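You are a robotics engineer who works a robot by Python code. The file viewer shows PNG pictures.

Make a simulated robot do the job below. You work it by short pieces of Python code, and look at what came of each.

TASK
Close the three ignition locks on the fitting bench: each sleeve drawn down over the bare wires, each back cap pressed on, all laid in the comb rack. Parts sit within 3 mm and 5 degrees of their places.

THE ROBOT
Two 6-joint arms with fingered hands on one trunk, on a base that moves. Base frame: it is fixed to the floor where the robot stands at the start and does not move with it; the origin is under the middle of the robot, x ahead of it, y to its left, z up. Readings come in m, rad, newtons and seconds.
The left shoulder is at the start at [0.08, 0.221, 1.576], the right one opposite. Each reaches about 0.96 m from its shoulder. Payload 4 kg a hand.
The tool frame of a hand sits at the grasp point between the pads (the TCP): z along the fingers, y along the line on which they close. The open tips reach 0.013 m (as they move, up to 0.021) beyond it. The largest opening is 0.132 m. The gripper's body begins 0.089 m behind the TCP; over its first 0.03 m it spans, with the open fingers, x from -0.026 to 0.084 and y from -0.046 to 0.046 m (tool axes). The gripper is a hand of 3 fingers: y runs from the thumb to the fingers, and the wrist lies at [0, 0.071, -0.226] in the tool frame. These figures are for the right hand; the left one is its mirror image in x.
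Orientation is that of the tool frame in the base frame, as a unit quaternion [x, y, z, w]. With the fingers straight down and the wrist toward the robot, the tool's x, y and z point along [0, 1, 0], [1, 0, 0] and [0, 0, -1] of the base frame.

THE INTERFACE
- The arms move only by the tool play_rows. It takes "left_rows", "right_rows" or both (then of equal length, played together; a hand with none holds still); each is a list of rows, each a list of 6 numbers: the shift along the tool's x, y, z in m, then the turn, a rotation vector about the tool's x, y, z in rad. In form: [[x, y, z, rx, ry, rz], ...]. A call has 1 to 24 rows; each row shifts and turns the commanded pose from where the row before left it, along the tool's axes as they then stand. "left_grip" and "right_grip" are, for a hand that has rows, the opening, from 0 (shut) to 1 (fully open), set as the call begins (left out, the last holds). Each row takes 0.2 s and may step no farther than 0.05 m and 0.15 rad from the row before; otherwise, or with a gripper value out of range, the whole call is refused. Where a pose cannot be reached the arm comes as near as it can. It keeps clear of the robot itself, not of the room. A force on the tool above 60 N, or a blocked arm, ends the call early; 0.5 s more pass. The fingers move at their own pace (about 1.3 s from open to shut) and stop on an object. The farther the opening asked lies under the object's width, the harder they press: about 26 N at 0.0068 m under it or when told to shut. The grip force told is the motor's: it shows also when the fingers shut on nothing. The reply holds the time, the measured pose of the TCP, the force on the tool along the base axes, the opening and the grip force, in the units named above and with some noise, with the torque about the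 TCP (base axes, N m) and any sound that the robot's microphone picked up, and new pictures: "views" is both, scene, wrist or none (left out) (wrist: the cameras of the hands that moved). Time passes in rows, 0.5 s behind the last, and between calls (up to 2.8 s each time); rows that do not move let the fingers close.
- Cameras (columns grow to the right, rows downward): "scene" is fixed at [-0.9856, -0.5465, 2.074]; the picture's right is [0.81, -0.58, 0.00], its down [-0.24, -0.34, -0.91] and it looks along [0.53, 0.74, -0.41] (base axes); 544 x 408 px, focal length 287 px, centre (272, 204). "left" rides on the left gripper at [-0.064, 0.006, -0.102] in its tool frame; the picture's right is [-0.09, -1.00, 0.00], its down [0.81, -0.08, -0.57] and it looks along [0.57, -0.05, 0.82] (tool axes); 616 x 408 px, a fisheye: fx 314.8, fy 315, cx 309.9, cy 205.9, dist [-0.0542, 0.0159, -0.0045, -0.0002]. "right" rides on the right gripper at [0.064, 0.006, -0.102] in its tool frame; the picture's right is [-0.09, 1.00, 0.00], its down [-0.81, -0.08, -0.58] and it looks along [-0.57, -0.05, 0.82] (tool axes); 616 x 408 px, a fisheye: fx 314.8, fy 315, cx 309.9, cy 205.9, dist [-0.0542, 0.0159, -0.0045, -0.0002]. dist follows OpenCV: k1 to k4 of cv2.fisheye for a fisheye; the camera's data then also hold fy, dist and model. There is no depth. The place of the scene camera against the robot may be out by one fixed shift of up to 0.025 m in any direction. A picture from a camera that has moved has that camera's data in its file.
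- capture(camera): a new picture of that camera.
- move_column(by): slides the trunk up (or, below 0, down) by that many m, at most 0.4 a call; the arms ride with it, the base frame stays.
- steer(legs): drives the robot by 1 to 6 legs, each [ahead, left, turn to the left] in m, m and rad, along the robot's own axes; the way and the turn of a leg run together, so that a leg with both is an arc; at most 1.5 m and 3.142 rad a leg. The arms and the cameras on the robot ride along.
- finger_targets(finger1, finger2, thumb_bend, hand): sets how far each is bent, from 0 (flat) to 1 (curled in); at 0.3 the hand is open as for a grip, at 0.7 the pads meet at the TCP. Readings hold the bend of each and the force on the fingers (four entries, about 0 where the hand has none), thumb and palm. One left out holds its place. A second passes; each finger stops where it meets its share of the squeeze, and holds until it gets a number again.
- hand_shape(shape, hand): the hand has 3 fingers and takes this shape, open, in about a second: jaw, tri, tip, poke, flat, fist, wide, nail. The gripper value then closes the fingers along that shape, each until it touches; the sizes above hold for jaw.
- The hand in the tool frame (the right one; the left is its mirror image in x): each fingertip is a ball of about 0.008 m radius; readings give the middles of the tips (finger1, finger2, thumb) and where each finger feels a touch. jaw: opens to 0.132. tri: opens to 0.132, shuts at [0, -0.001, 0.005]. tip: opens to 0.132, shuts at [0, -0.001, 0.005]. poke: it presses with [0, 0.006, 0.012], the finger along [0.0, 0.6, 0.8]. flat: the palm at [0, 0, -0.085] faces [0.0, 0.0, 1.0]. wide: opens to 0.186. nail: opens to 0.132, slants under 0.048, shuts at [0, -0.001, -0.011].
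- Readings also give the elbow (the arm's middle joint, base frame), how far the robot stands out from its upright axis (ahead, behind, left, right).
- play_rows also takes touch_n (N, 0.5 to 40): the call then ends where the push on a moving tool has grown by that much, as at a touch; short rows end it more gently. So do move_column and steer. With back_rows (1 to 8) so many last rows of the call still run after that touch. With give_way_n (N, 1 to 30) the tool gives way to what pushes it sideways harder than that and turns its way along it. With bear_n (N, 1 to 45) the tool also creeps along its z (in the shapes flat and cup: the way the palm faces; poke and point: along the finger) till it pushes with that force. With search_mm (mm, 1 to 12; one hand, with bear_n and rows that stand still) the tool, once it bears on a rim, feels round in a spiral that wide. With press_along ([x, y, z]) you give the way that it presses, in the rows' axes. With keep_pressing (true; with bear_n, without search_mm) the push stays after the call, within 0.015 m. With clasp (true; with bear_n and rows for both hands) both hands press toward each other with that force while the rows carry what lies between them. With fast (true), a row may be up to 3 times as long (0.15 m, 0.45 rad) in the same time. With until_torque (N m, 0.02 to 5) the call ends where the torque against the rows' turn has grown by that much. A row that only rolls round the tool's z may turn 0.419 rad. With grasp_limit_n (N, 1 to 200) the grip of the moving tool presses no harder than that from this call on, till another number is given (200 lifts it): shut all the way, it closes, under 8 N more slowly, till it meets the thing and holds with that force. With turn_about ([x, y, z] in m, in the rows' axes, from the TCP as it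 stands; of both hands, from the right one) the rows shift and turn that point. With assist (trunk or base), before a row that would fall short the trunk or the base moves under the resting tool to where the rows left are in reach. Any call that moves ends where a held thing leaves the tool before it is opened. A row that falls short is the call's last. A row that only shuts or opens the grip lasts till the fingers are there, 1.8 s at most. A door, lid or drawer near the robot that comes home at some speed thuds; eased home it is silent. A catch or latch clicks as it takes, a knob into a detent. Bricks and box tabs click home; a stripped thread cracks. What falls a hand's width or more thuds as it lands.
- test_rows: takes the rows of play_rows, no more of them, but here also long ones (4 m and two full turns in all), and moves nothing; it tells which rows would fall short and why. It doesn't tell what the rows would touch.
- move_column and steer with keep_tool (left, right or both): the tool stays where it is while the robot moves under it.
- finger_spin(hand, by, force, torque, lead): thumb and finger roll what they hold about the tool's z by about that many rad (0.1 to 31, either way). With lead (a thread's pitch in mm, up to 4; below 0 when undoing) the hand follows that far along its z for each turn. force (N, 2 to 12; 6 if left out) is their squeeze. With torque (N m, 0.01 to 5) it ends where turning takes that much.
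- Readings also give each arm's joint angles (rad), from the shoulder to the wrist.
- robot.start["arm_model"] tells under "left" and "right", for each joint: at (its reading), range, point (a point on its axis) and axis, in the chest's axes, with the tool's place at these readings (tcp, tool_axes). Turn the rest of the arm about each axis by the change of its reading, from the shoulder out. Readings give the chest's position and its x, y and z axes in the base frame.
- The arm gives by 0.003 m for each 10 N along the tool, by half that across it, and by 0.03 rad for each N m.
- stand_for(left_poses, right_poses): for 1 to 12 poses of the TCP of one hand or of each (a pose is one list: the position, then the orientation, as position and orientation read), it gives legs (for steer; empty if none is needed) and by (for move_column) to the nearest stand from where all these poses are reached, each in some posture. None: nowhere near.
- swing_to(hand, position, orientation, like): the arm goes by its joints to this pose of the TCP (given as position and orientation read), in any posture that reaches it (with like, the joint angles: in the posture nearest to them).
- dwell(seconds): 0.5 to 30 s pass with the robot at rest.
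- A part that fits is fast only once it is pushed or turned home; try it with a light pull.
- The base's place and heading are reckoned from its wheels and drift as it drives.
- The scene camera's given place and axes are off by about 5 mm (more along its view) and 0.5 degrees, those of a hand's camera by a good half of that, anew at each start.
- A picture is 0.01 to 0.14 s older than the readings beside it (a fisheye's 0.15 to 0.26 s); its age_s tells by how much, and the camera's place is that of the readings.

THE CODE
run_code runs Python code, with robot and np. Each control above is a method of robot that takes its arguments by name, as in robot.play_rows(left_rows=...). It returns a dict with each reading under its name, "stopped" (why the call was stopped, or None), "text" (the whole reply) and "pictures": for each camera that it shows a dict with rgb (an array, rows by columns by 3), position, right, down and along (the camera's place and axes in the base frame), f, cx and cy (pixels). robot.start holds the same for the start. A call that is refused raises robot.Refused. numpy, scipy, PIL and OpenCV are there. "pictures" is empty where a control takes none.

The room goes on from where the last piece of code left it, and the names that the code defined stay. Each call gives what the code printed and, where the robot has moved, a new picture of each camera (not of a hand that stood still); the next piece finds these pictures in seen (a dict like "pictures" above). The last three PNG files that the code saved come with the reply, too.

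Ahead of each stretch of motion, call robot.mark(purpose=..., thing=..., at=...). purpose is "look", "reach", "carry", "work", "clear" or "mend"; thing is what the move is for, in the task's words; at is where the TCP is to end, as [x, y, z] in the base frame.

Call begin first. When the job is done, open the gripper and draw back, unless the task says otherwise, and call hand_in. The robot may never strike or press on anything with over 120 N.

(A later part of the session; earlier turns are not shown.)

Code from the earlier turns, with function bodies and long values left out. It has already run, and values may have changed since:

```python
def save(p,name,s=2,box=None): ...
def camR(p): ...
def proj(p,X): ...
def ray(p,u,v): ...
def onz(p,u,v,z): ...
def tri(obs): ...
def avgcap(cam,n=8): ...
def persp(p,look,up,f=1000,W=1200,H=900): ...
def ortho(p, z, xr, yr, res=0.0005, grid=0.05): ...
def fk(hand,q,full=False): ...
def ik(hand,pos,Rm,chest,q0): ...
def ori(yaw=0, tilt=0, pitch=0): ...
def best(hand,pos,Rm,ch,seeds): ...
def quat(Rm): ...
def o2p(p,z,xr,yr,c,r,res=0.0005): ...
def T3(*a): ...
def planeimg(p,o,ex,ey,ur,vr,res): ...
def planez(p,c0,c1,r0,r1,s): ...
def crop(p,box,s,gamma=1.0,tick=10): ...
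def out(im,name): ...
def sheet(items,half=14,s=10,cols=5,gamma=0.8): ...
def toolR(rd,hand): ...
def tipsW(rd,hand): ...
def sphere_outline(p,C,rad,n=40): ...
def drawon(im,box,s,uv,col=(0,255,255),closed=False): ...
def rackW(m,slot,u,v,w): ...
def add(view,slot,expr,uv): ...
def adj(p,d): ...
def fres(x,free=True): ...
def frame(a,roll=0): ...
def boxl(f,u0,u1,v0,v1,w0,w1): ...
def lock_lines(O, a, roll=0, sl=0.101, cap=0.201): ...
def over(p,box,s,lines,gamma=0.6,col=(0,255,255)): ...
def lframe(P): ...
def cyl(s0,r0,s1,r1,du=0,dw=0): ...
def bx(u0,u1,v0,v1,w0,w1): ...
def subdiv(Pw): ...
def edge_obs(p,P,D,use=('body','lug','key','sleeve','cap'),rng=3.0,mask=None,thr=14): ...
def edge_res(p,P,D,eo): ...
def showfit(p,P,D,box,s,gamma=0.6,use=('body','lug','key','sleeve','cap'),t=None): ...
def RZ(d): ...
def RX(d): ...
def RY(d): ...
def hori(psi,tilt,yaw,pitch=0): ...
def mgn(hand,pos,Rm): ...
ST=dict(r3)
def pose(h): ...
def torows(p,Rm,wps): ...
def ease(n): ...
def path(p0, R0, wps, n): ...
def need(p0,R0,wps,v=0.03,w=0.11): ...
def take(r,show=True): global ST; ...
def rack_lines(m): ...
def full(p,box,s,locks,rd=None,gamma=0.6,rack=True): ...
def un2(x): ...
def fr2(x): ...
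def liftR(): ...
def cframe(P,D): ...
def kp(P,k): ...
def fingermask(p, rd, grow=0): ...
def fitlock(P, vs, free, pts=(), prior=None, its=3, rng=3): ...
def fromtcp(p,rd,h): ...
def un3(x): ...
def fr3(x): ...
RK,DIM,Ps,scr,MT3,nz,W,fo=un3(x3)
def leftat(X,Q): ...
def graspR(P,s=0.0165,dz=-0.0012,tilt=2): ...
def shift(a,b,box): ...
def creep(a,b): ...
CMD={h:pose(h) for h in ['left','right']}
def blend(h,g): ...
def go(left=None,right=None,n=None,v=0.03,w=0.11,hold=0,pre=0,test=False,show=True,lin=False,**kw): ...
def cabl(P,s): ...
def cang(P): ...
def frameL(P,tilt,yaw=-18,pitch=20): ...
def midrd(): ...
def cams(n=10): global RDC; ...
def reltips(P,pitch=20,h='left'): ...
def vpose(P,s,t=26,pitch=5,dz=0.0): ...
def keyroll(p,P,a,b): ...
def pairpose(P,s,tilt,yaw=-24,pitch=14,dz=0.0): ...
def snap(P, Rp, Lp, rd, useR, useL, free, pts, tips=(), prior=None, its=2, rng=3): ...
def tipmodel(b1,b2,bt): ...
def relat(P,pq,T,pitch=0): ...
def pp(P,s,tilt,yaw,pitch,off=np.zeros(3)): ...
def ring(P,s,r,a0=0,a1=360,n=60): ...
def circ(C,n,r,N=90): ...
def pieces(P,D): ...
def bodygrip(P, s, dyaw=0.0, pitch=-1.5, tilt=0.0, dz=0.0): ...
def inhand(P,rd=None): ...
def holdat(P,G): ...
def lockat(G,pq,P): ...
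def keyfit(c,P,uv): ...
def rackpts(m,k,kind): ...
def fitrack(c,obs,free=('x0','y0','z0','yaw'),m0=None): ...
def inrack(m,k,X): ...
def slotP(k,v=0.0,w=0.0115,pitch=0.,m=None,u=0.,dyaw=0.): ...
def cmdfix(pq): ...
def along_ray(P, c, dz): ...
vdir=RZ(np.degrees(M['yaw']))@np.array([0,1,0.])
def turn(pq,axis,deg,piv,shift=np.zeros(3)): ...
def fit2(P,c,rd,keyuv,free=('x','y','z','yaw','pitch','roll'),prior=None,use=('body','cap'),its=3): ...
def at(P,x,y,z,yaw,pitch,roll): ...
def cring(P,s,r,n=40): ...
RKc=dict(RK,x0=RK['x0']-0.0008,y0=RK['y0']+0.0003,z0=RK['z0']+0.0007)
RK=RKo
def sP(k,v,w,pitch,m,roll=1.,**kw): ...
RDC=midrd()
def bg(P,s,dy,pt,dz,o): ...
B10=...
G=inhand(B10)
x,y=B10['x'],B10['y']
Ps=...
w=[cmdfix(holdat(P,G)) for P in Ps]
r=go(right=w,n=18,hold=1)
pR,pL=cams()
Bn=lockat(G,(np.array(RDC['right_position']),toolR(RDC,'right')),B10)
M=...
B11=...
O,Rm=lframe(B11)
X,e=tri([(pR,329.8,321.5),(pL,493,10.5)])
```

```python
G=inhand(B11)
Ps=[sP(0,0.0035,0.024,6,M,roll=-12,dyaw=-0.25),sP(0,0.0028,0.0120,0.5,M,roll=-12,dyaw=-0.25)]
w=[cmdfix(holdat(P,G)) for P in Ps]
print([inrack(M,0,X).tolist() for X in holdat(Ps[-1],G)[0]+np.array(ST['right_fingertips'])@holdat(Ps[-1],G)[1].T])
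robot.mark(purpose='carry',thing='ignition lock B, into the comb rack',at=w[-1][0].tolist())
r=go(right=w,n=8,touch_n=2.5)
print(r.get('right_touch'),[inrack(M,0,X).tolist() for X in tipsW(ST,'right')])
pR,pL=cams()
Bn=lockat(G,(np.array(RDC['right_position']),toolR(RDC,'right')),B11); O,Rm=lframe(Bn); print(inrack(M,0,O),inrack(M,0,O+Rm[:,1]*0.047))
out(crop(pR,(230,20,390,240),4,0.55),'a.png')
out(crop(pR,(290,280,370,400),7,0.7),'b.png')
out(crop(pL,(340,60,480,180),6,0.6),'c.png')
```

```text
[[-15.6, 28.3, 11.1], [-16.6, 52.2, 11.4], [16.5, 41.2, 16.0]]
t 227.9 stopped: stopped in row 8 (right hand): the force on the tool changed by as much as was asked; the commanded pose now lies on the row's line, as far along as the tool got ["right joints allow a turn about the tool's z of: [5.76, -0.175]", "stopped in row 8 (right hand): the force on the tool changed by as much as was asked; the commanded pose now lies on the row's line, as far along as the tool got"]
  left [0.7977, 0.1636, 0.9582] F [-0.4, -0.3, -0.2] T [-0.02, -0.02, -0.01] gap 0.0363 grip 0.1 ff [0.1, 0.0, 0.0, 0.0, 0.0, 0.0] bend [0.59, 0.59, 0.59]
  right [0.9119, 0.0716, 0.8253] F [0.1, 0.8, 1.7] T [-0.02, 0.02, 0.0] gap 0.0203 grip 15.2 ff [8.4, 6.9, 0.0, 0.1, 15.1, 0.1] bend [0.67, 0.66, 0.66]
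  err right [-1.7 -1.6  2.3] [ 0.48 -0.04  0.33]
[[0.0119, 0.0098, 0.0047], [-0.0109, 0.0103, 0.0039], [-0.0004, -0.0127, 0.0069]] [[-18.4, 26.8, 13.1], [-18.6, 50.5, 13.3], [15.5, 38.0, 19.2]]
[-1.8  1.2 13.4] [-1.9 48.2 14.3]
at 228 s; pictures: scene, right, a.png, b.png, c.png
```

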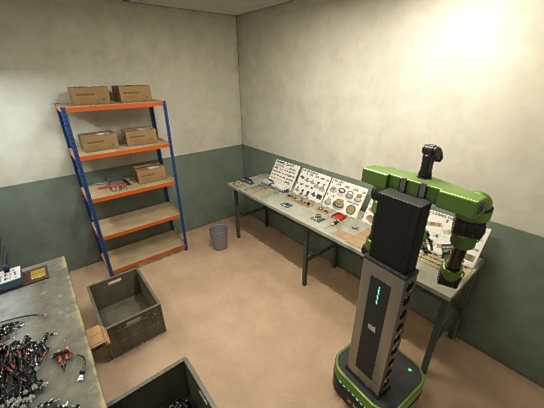

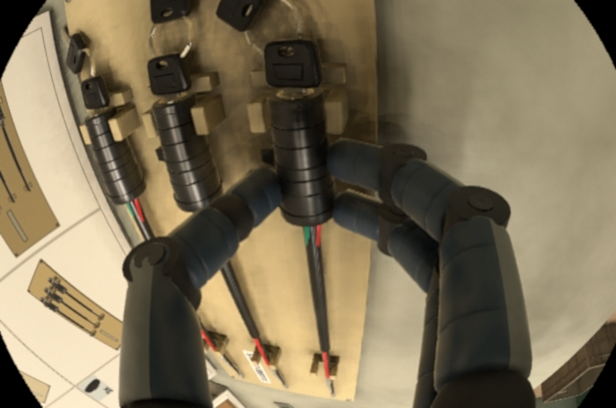

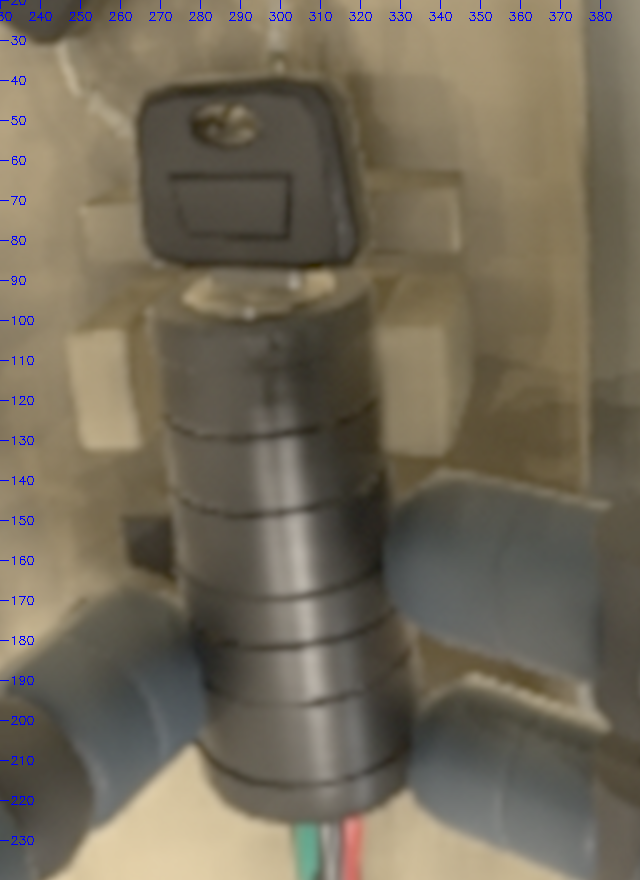

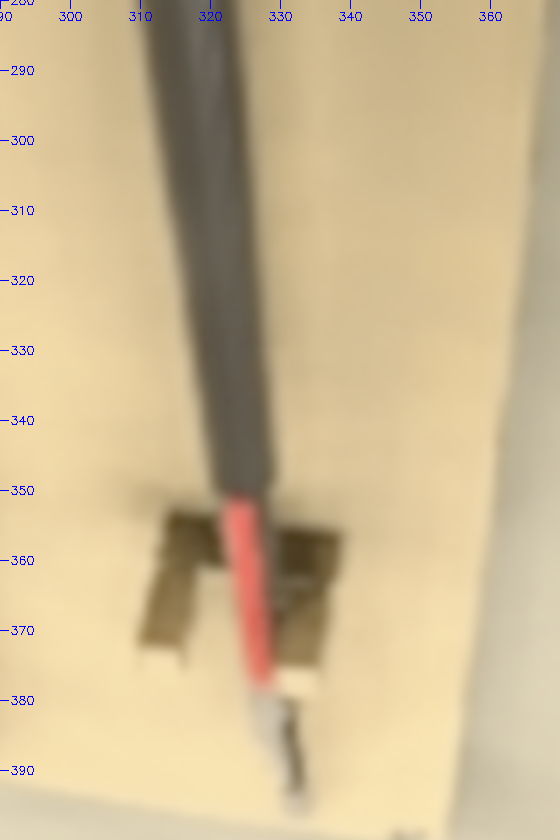

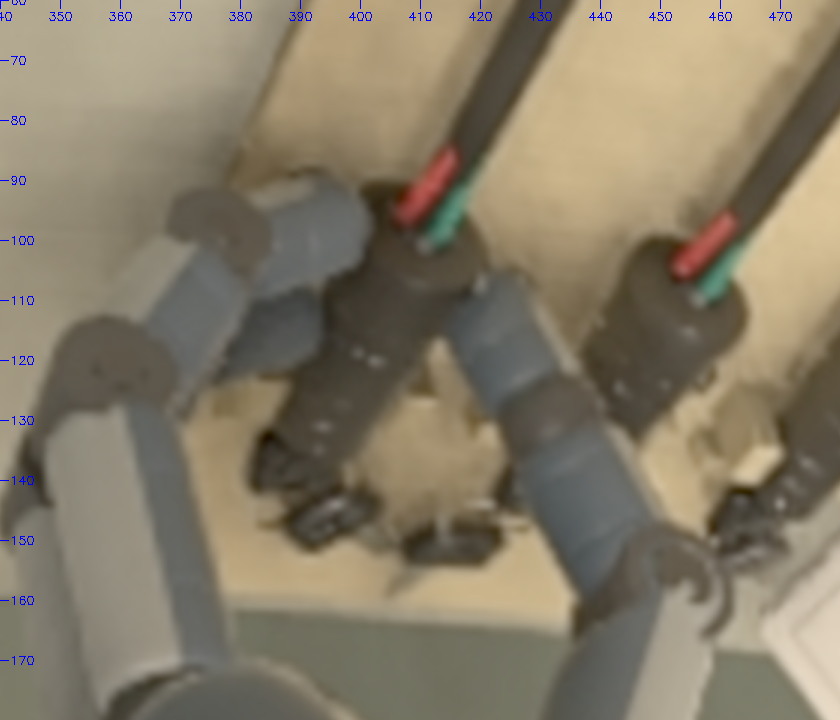

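```python
CMD['right']=pose('right'); pR,pL=cams()
M=fitrack(pR,[(0,'stop',[(249.6,71.4),(344.6,66.2),None,(344.8,82.6)]),(0,'post',[(246.6,102.8),(261.4,102.2),(325,101.2),(341.4,100.8)]),(0,'fork',[(309.8,372.2),(316.2,372.8),(329.6,375),(335.4,375.4)])])
Bn=lockat(G,(np.array(RDC['right_position']),toolR(RDC,'right')),B11)
B12=fit2(Bn,pR,RDC,[(272.2,63.8),(302.8,63.6),(276.4,78.8),(301.6,79.2)],free=('x','y','z','yaw','pitch','roll'),prior={'x':0.001,'y':0.001,'z':0.0007,'pitch':0.02,'roll':0.1})
O,Rm=lframe(B12); print('front',inrack(M,0,O),'rear',inrack(M,0,O+Rm[:,1]*0.047),'yaw',np.degrees(M['yaw']),[inrack(M,0,X).tolist() for X in tipsW(RDC,'right')])
t=over(pR,(230,20,390,240),4,rack_lines(M),0.55,col=(255,0,255)); showfit(pR,B12,DIM,(230,20,390,240),4,t=t); out(t,'a.png')
out(crop(pR,(60,0,260,230),4,0.55),'b.png')
```

```text
{'x0': np.float64(-0.63), 'y0': np.float64(-1.52), 'z0': np.float64(1.38), 'yaw': np.float64(0.19)} rms 0.52
{'x': 0.9182, 'y': 0.035, 'z': 0.8195, 'yaw': 4.8, 'pitch': -0.9, 'roll': -11.3} rms 0.42
front [-0.2  3.5 11.8] rear [-0.6 50.5 11. ] yaw 4.299439853332651 [[-17.5, 28.7, 10.7], [-17.8, 52.4, 10.8], [16.3, 39.9, 16.7]]
at 228 s; pictures: a.png, b.png
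```

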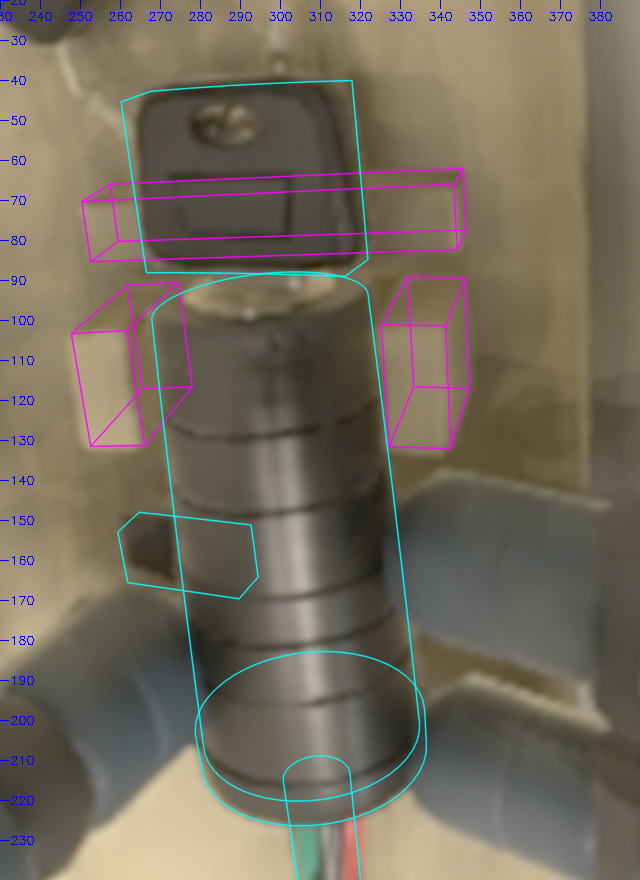

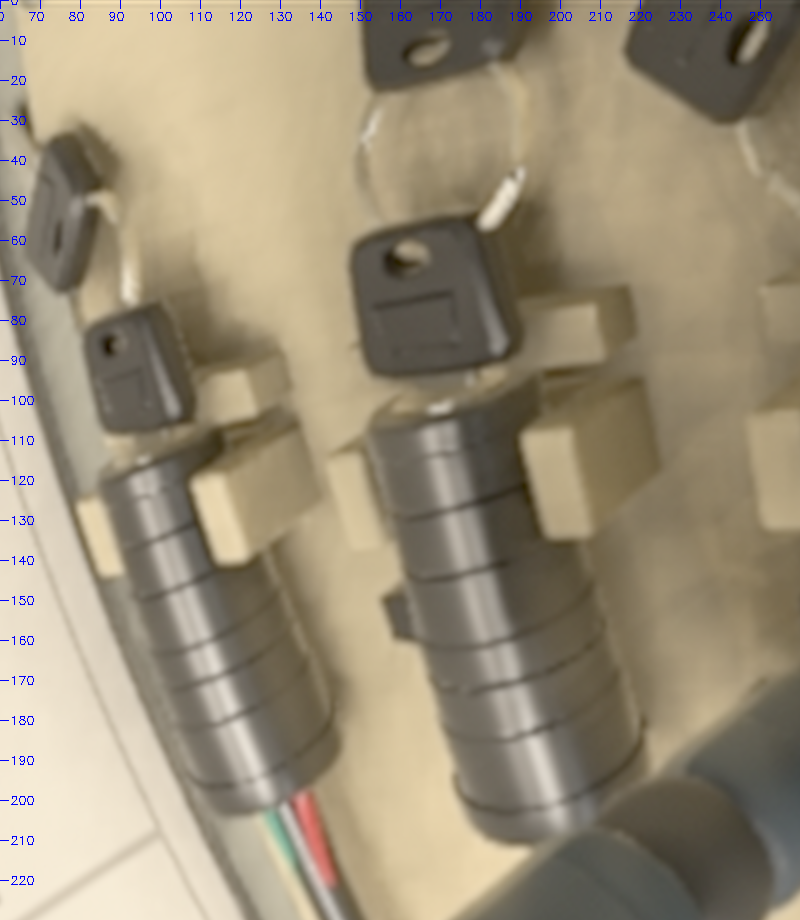

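```python
p0,Q0=CMD['right']
wp=[(p0-vdir*0.0011*i+np.array([0,0,0.0003]),Q0) for i in range(1,5)]
robot.mark(purpose='carry',thing='ignition lock B, against the stop of the comb rack',at=wp[-1][0].tolist())
r=go(right=wp,lin=True,touch_n=2.5)
CMD['right']=pose('right') if r['stopped'] else CMD['right']
robot.mark(purpose='clear',thing='ignition lock B',at=CMD['right'][0].tolist())
r=take(robot.finger_targets(finger1=0.655,finger2=0.648,thumb_bend=0.655,hand='right'))
print(r.get('right_touch'),[inrack(M,0,X).tolist() for X in tipsW(ST,'right')])
pR,pL=cams()
out(crop(pR,(230,20,390,240),4,0.55),'a.png')
out(crop(pR,(255,30,335,110),10,0.5),'b.png')
```

```text
t 229.4 stopped: stopped in row 4 (right hand): the force on the tool changed by as much as was asked; the commanded pose now lies on the row's line, as far along as the tool got ["right joints allow a turn about the tool's z of: [5.934, -0.175]", "stopped in row 4 (right hand): the force on the tool changed by as much as was asked; the commanded pose now lies on the row's line, as far along as the tool got"]
  left [0.7978, 0.1636, 0.9583] F [0.0, 0.6, 0.0] T [-0.04, -0.02, -0.02] gap 0.0363 grip 0.1 ff [0.0, 0.1, 0.0, 0.0, 0.0, 0.0] bend [0.59, 0.59, 0.59]
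  right [0.9125, 0.0718, 0.8259] F [0.7, 2.3, 1.4] T [-0.04, -0.07, 0.01] gap 0.0203 grip 14.9 ff [7.7, 6.9, 0.0, 0.0, 15.3, 0.0] bend [0.67, 0.66, 0.66]
  err right [0.3 4.6 0.3] [ 0.09 -0.08 -0.07]
t 230.8 stopped: None []
  left [0.7975, 0.1636, 0.9582] F [-0.1, -0.8, -0.3] T [-0.01, 0.02, 0.01] gap 0.0363 grip 0.0 ff [0.1, 0.1, 0.0, 0.1, 0.1, 0.1] bend [0.59, 0.59, 0.59]
  right [0.9134, 0.0709, 0.8274] F [0.3, 0.7, 4.2] T [0.0, -0.02, 0.0] gap 0.0206 grip 4.6 ff [2.5, 1.7, 0.1, 0.0, 5.3, 0.0] bend [0.66, 0.64, 0.68]
[[0.0104, 0.0098, 0.0049], [-0.0121, 0.012, 0.0062], [-0.0001, -0.0095, 0.0082]] [[-16.9, 27.7, 12.9], [-19.0, 50.9, 11.6], [16.3, 40.4, 16.5]]
at 231 s; pictures: scene, a.png, b.png
```

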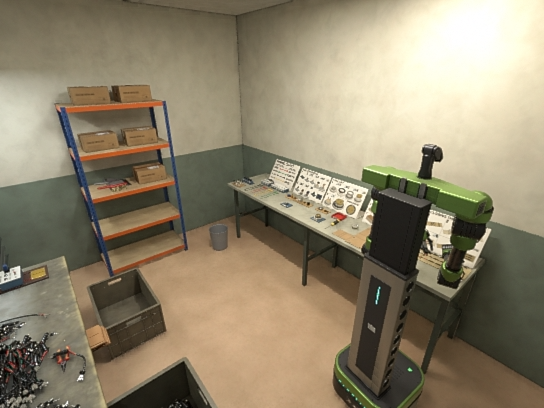

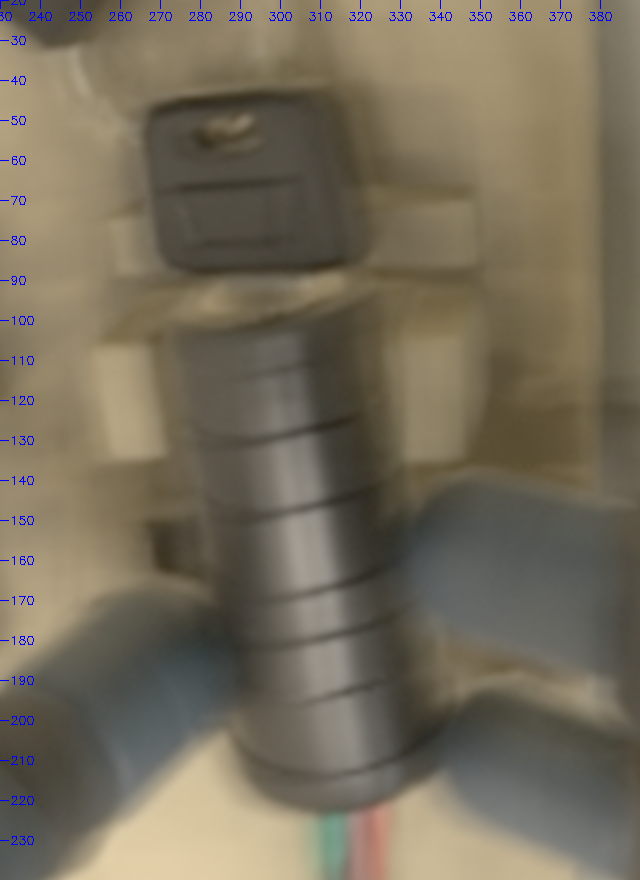

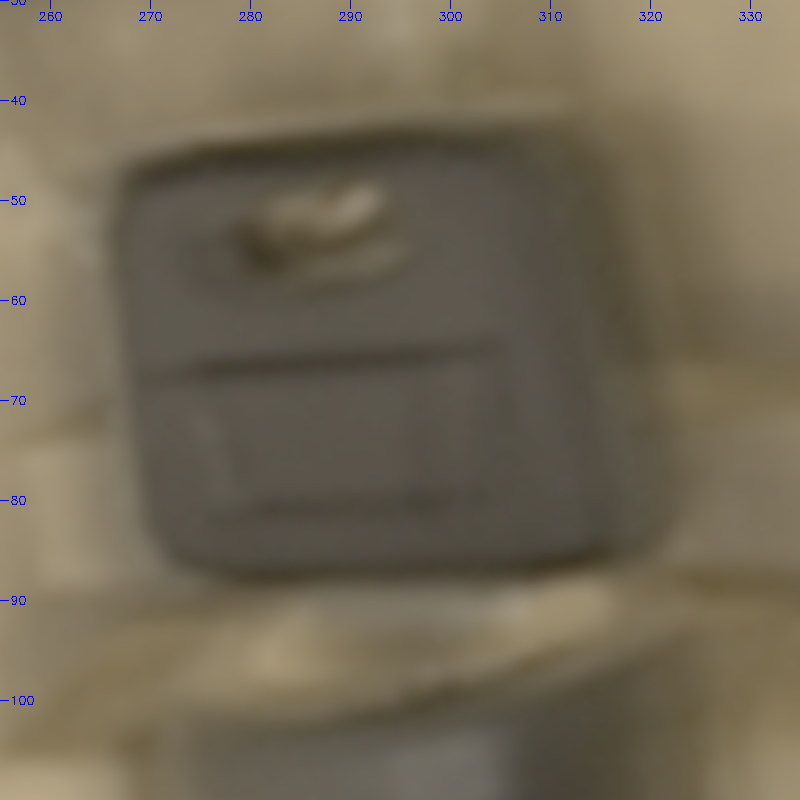

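```python
r=take(robot.dwell(seconds=0.5))
print(r.get('right_touch'),r['right_mean force'],ST['right_fingertips'],[inrack(M,0,X).tolist() for X in tipsW(ST,'right')])
pR,pL=cams()
out(crop(pR,(230,20,390,240),4,0.55),'a.png')
out(crop(pR,(255,30,335,110),10,0.5),'b.png')
out(crop(pR,(290,280,370,400),7,0.7),'c.png')
```

```text
t 231.7 stopped: None []
  left [0.7974, 0.1638, 0.9596] F [0.1, -0.5, 0.2] T [-0.02, 0.0, -0.01] gap 0.0363 grip 0.0 ff [0.0, 0.0, 0.0, 0.0, 0.0, 0.0] bend [0.59, 0.59, 0.59]
  right [0.9159, 0.0717, 0.8287] F [2.2, 1.4, 3.8] T [0.02, -0.02, 0.02] gap 0.0225 grip 3.7 ff [0.0, 1.2, 0.0, 0.0, 6.2, 0.0] bend [0.61, 0.6, 0.68]
[None, [-0.0113, 0.0178, 0.0072], [0.0014, -0.0071, 0.0067]] [2.28, 0.73, 2.91] [[0.0125, 0.0228, 0.0048], [-0.0111, 0.0246, 0.0057], [-0.0003, -0.0125, 0.0052]] [[-20.6, 27.7, 10.6], [-22.6, 51.3, 10.2], [13.6, 40.9, 18.7]]
at 232 s; pictures: scene, a.png, b.png, c.png
```

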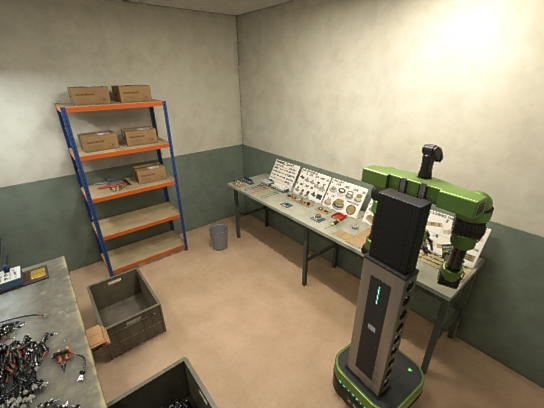

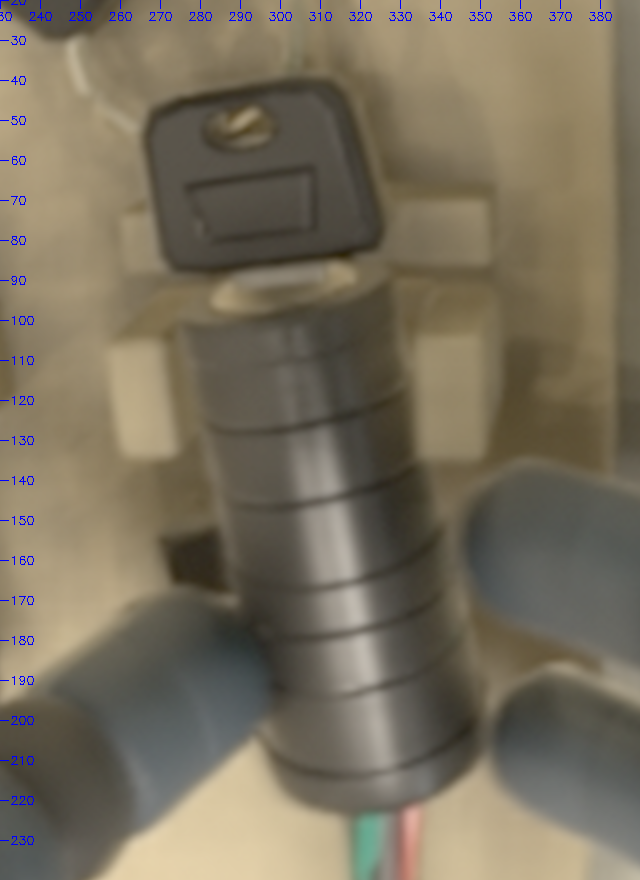

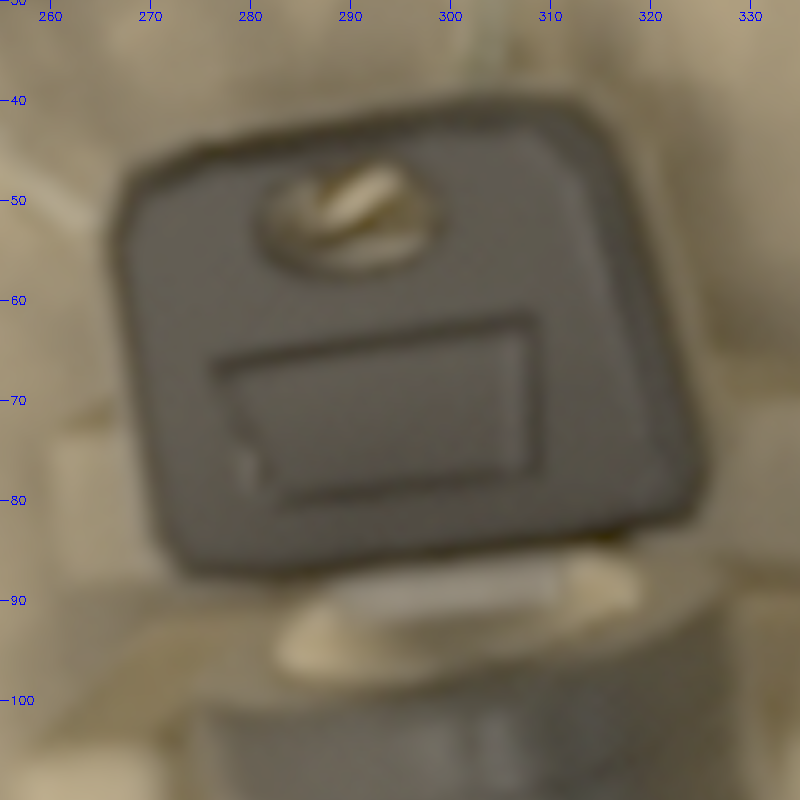

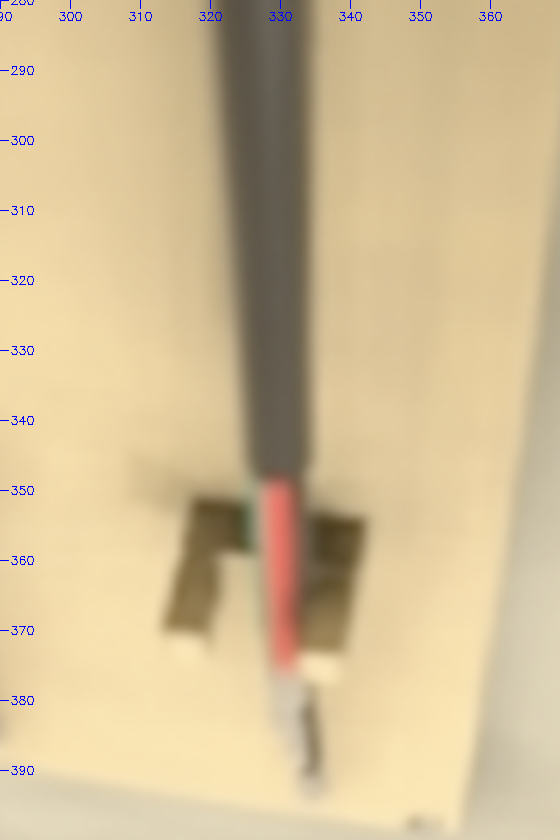

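```python
CMDold=CMD['right']; print(np.round(CMDold[0],4)); CMD['right']=pose('right'); pR,pL=cams(); CMD['right']=CMDold
M=fitrack(pR,[(0,'stop',[(260.2,73.6),(352,69.4),None,(352.6,86.6)]),(0,'post',[(256.6,105.6),(271.6,104.8),(333.6,103.4),(349.8,103)]),(0,'fork',[(313.2,370),(319.8,370.6),(332.8,373),(338.8,373.4)])])
B13=fit2(dict(B12,yaw=np.radians(8),roll=0.),pR,RDC,[(276.2,66.6),(308.4,62.0),(281.8,80.4),(308.4,77.2)],free=('x','y','z','yaw','pitch','roll'),prior={'x':0.002,'y':0.002,'z':0.0015,'pitch':0.03,'roll':0.3})
O,Rm=lframe(B13); print('front',inrack(M,0,O),'rear',inrack(M,0,O+Rm[:,1]*0.047),'yaw',np.degrees(M['yaw']),[inrack(M,0,X).tolist() for X in tipsW(RDC,'right')])
t=over(pR,(230,20,390,240),4,rack_lines(M),0.55,col=(255,0,255)); showfit(pR,B13,DIM,(230,20,390,240),4,t=t); out(t,'a.png')
out(crop(pL,(340,60,480,180),6,0.6),'c.png')
print(r['text'])
```

```text
[0.9125 0.0718 0.8259]
{'x0': np.float64(0.8), 'y0': np.float64(0.25), 'z0': np.float64(1.87), 'yaw': np.float64(0.08)} rms 0.51
{'x': 0.9215, 'y': 0.0359, 'z': 0.8191, 'yaw': 8.1, 'pitch': -2.7, 'roll': 4.7} rms 0.51
front [ 1.6  2.4 10.8] rear [-1.7 49.2  8.6] yaw 4.185591553025469 [[-22.2, 25.9, 10.1], [-24.3, 49.5, 9.7], [12.0, 39.1, 18.2]]
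clock: 231.7
left_position: [0.7974, 0.1638, 0.9596]
left_orientation: [0.715, -0.643, 0.232, 0.145]
left_wrist_force: [0.1, -0.5, 0.2]
left_mean force: [0.29, 0.13, 0.46]
left_torque: [-0.02, 0.0, -0.01]
left_finger_gap: 0.0363
left_grip_force: 0.0
left_shape: jaw
left_bend: [0.59, 0.59, 0.59]
left_finger forces: [0.0, 0.0, 0.0, 0.0, 0.0, 0.0]
left_fingertips: [[-0.0131, 0.0263, 0.0059], [0.0116, 0.0265, 0.0055], [-0.0007, -0.0276, 0.0041]]
left_joint angles: [-0.161, -0.175, 0.0, 2.169, 0.206, -1.08, -2.676]
left_elbow: [0.3683, 0.3201, 1.0396]
right_position: [0.9159, 0.0717, 0.8287]
right_orientation: [0.733, -0.67, 0.063, -0.097]
right_wrist_force: [2.2, 1.4, 3.8]
right_mean force: [2.28, 0.73, 2.91]
right_torque: [0.02, -0.02, 0.02]
right_finger_gap: 0.0225
right_grip_force: 3.7
right_shape: fingers
right_bend: [0.61, 0.6, 0.68]
right_finger forces: [0.0, 1.2, 0.0, 0.0, 6.2, 0.0]
right_fingertips: [[0.0125, 0.0228, 0.0048], [-0.0111, 0.0246, 0.0057], [-0.0003, -0.0125, 0.0052]]
right_touch: [-, [-0.0113, 0.0178, 0.0072], [0.0014, -0.0071, 0.0067]]
right_joint angles: [-0.422, 0.145, 0.0, 1.485, -0.351, -0.752, -2.651]
right_elbow: [0.4817, -0.0859, 1.0498]
trunk travel left (down, up): [-0.668, 0.172]
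robot x, y, heading: [0.3175, 0.0974, -0.006]
stands out: [0.647, 0.29, 0.304, 0.315]
chest position: [0.3203, 0.096, 1.4167]
chest axes: [[1.0, -0.0016, -0.0021], [0.0016, 1.0, -0.0006], [0.0021, 0.0006, 1.0]]
at 232 s; pictures: a.png, c.png
```

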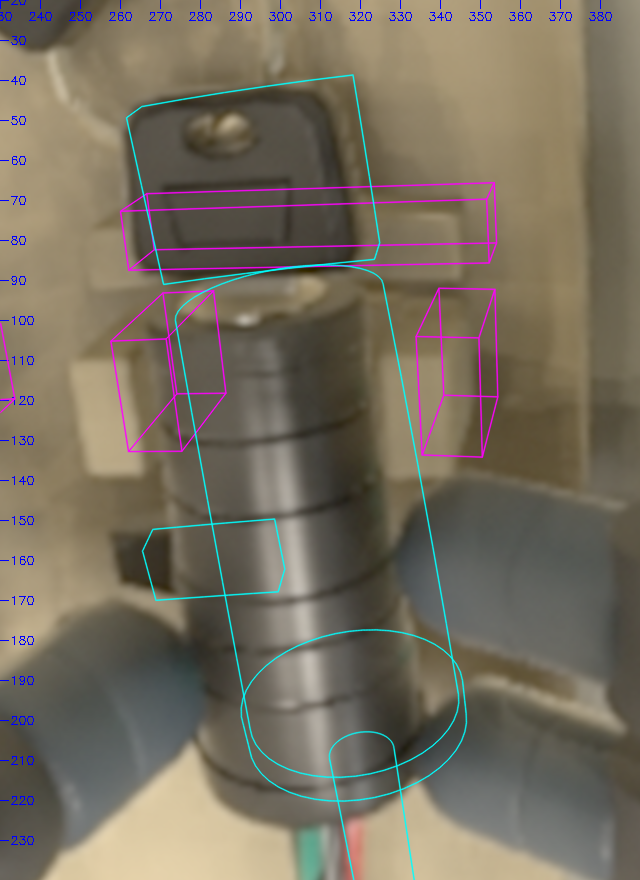

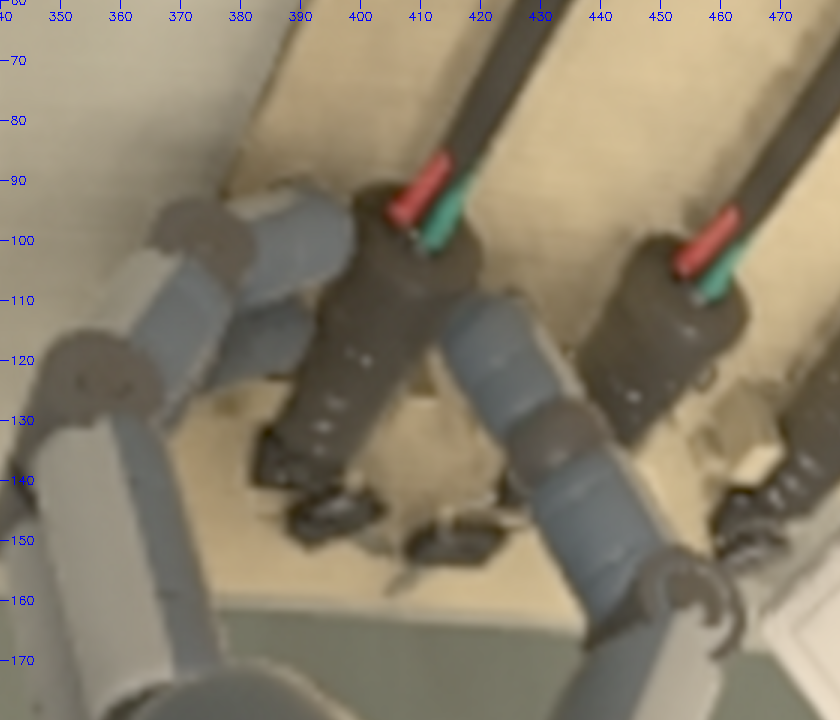

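```python
r=take(robot.dwell(seconds=0.5))
print(r.get('right_touch'),r['right_mean force'],ST['right_fingertips'],[inrack(M,0,X).tolist() for X in tipsW(ST,'right')])
pR,pL=cams()
out(crop(pR,(230,20,390,240),4,0.55),'a.png')
out(crop(pR,(255,30,335,110),10,0.5),'b.png')
out(crop(pR,(290,280,370,400),7,0.7),'c.png')
```

```text
t 232.8 stopped: None []
  left [0.7971, 0.1634, 0.9597] F [-0.9, 0.0, -0.7] T [-0.01, -0.03, 0.01] gap 0.0363 grip 0.0 ff [0.0, 0.0, 0.1, 0.0, 0.1, 0.0] bend [0.59, 0.59, 0.59]
  right [0.913, 0.0706, 0.8263] F [-1.1, 0.3, 1.2] T [-0.02, -0.02, -0.02] gap 0.022 grip 2.7 ff [1.7, 1.3, 0.0, 0.0, 2.7, 0.0] bend [0.67, 0.67, 0.62]
[[0.0112, 0.008, 0.0051], [-0.0107, 0.0085, 0.0059], [0.0007, -0.0133, 0.0053]] [-1.25, -0.36, 1.13] [[0.0118, 0.0135, 0.0034], [-0.0119, 0.0138, 0.0016], [-0.0003, -0.0208, 0.0042]] [[-16.5, 25.8, 11.3], [-17.7, 49.4, 13.9], [16.8, 38.3, 18.6]]
at 233 s; pictures: scene, a.png, b.png, c.png
```

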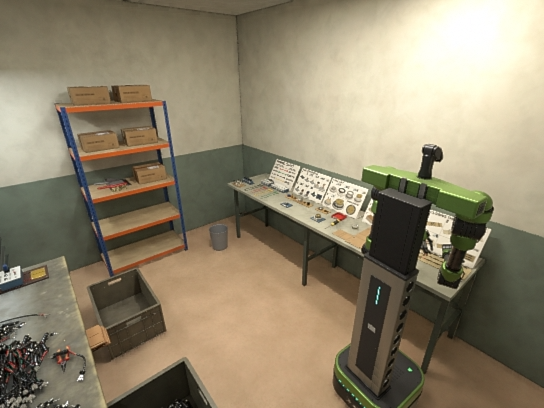

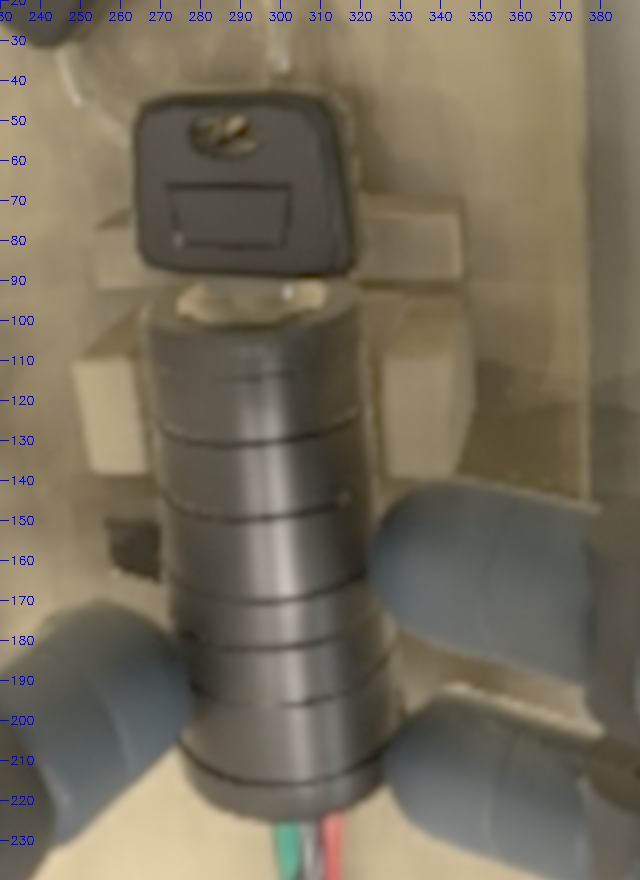

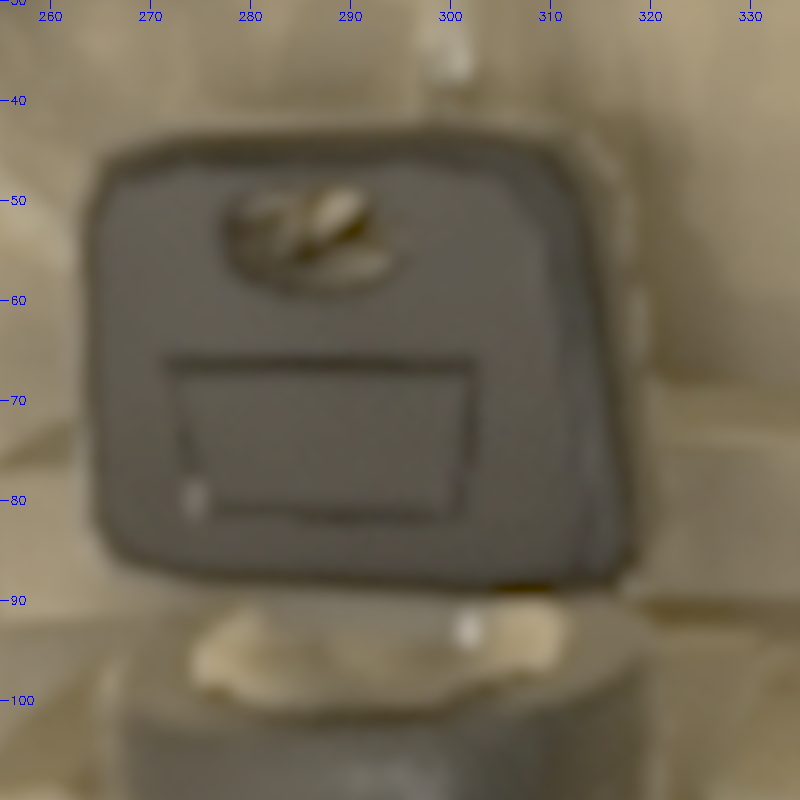

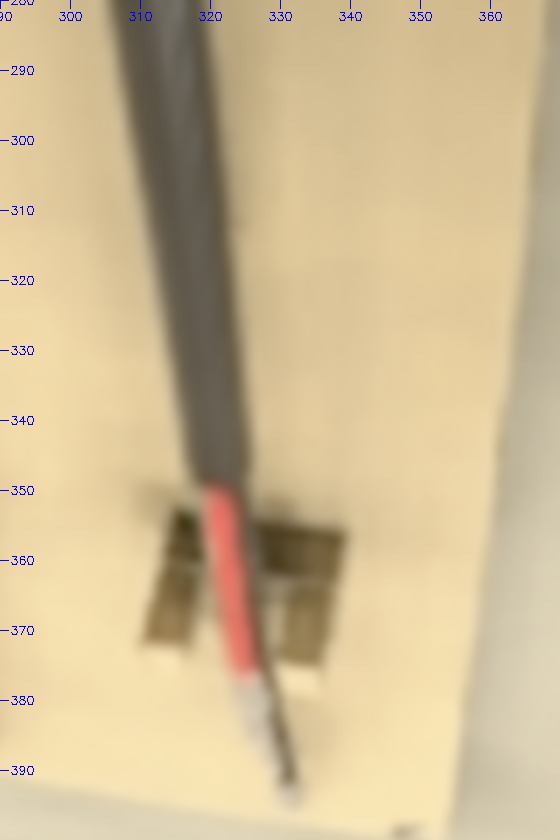

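```python
robot.mark(purpose='mend',thing='ignition lock B, steadied in the rack',at=CMD['right'][0].tolist())
r=take(robot.play_rows(right_rows=[[0.]*6]*3,right_grip=0.0,grasp_limit_n=5))
print(r.get('right_touch'),r['right_mean force'],ST['right_fingertips'],[inrack(M,0,X).tolist() for X in tipsW(ST,'right')])
pR,pL=cams()
out(crop(pR,(230,20,390,240),4,0.55),'a.png')
out(crop(pR,(255,30,335,110),10,0.5),'b.png')
out(crop(pR,(290,280,370,400),7,0.7),'c.png')
```

```text
t 233.6 stopped: None ["right joints allow a turn about the tool's z of: [5.934, -0.175]"]
  left [0.7971, 0.1634, 0.9598] F [0.3, 0.4, 0.4] T [0.01, -0.03, 0.01] gap 0.0363 grip 0.1 ff [0.0, 0.0, 0.0, 0.0, 0.0, 0.0] bend [0.59, 0.59, 0.59]
  right [0.9132, 0.0707, 0.8262] F [1.0, -0.6, 1.3] T [-0.02, -0.02, 0.02] gap 0.022 grip 5.3 ff [1.4, 1.2, 0.0, 0.1, 3.4, 0.0] bend [0.65, 0.65, 0.63]
[[0.0116, 0.0108, 0.0057], [-0.0107, 0.0113, 0.0077], [-0.0001, -0.0114, 0.0062]] [0.4, -0.26, 1.18] [[0.0121, 0.0174, 0.0053], [-0.0127, 0.0172, 0.0035], [0.0003, -0.0188, 0.0034]] [[-19.7, 25.6, 8.4], [-20.4, 50.3, 11.2], [14.9, 37.7, 18.8]]
at 234 s; pictures: scene, a.png, b.png, c.png
```

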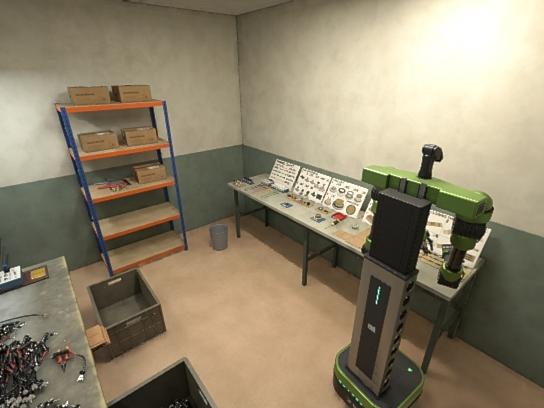

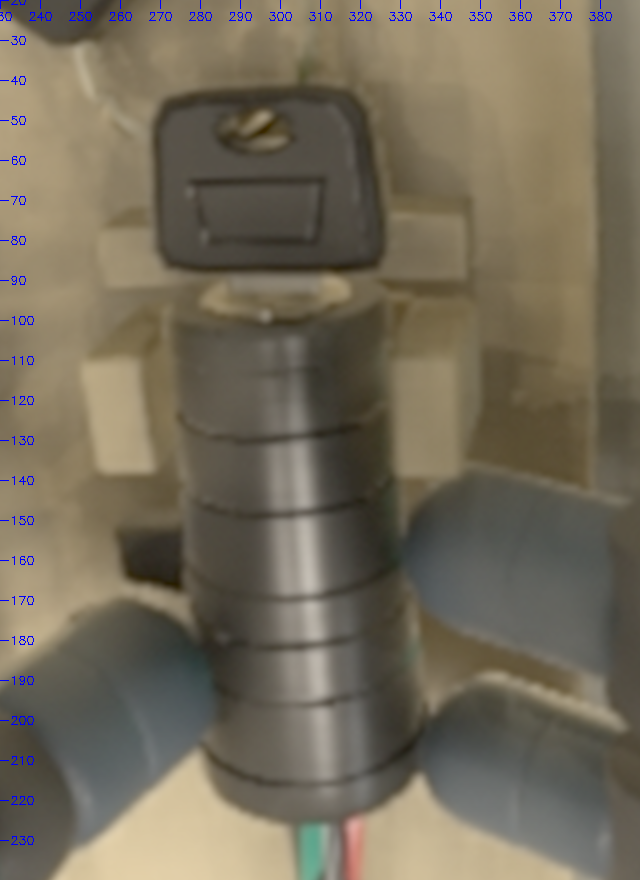

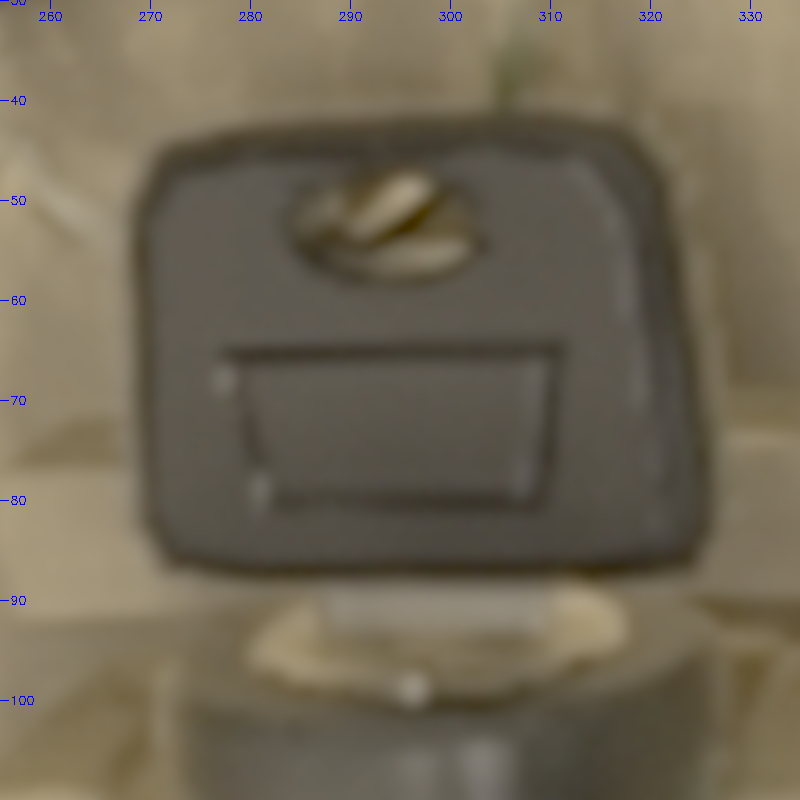

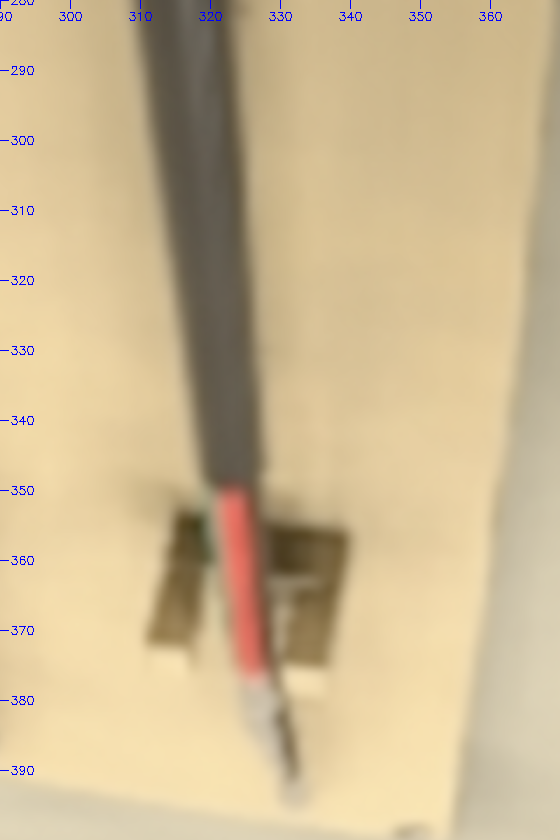

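```python
CMDold=CMD['right']; CMD['right']=pose('right'); pR,pL=cams(); CMD['right']=CMDold
M=fitrack(pR,[(0,'stop',[(254,77),(346.2,73.4),None,(346.6,90)]),(0,'post',[(250.2,110.2),(265,109.6),(327.5,108.6),(344,108.4)]),(0,'fork',[(311,372),(317.2,372.6),(330.4,374.6),(336.4,375.2)])])
B14=fit2(dict(B12,roll=0.),pR,RDC,[(277.8,65.4),(311,65.0),(282,80.2),(309,80.2)],free=('x','y','z','yaw','pitch','roll'),prior={'x':0.002,'y':0.002,'z':0.0015,'pitch':0.03,'roll':0.3})
O,Rm=lframe(B14); print('front',inrack(M,0,O),'rear',inrack(M,0,O+Rm[:,1]*0.047),'yaw',np.degrees(M['yaw']),[inrack(M,0,X).tolist() for X in tipsW(RDC,'right')])
t=over(pR,(230,20,390,240),4,rack_lines(M),0.55,col=(255,0,255)); showfit(pR,B14,DIM,(230,20,390,240),4,t=t); out(t,'a.png')
out(crop(pR,(70,40,240,230),5,0.55),'b.png')
```

```text
{'x0': np.float64(-0.16), 'y0': np.float64(0.37), 'z0': np.float64(1.25), 'yaw': np.float64(0.02)} rms 0.35
{'x': 0.9181, 'y': 0.0347, 'z': 0.8199, 'yaw': 2.7, 'pitch': -1.3, 'roll': -1.3} rms 0.24
front [-1.   1.2 12.3] rear [ 0.2 48.1 11.2] yaw 4.125665724954166 [[-18.8, 25.4, 9.1], [-19.5, 50.1, 11.8], [15.9, 37.5, 19.5]]
at 234 s; pictures: a.png, b.png
```

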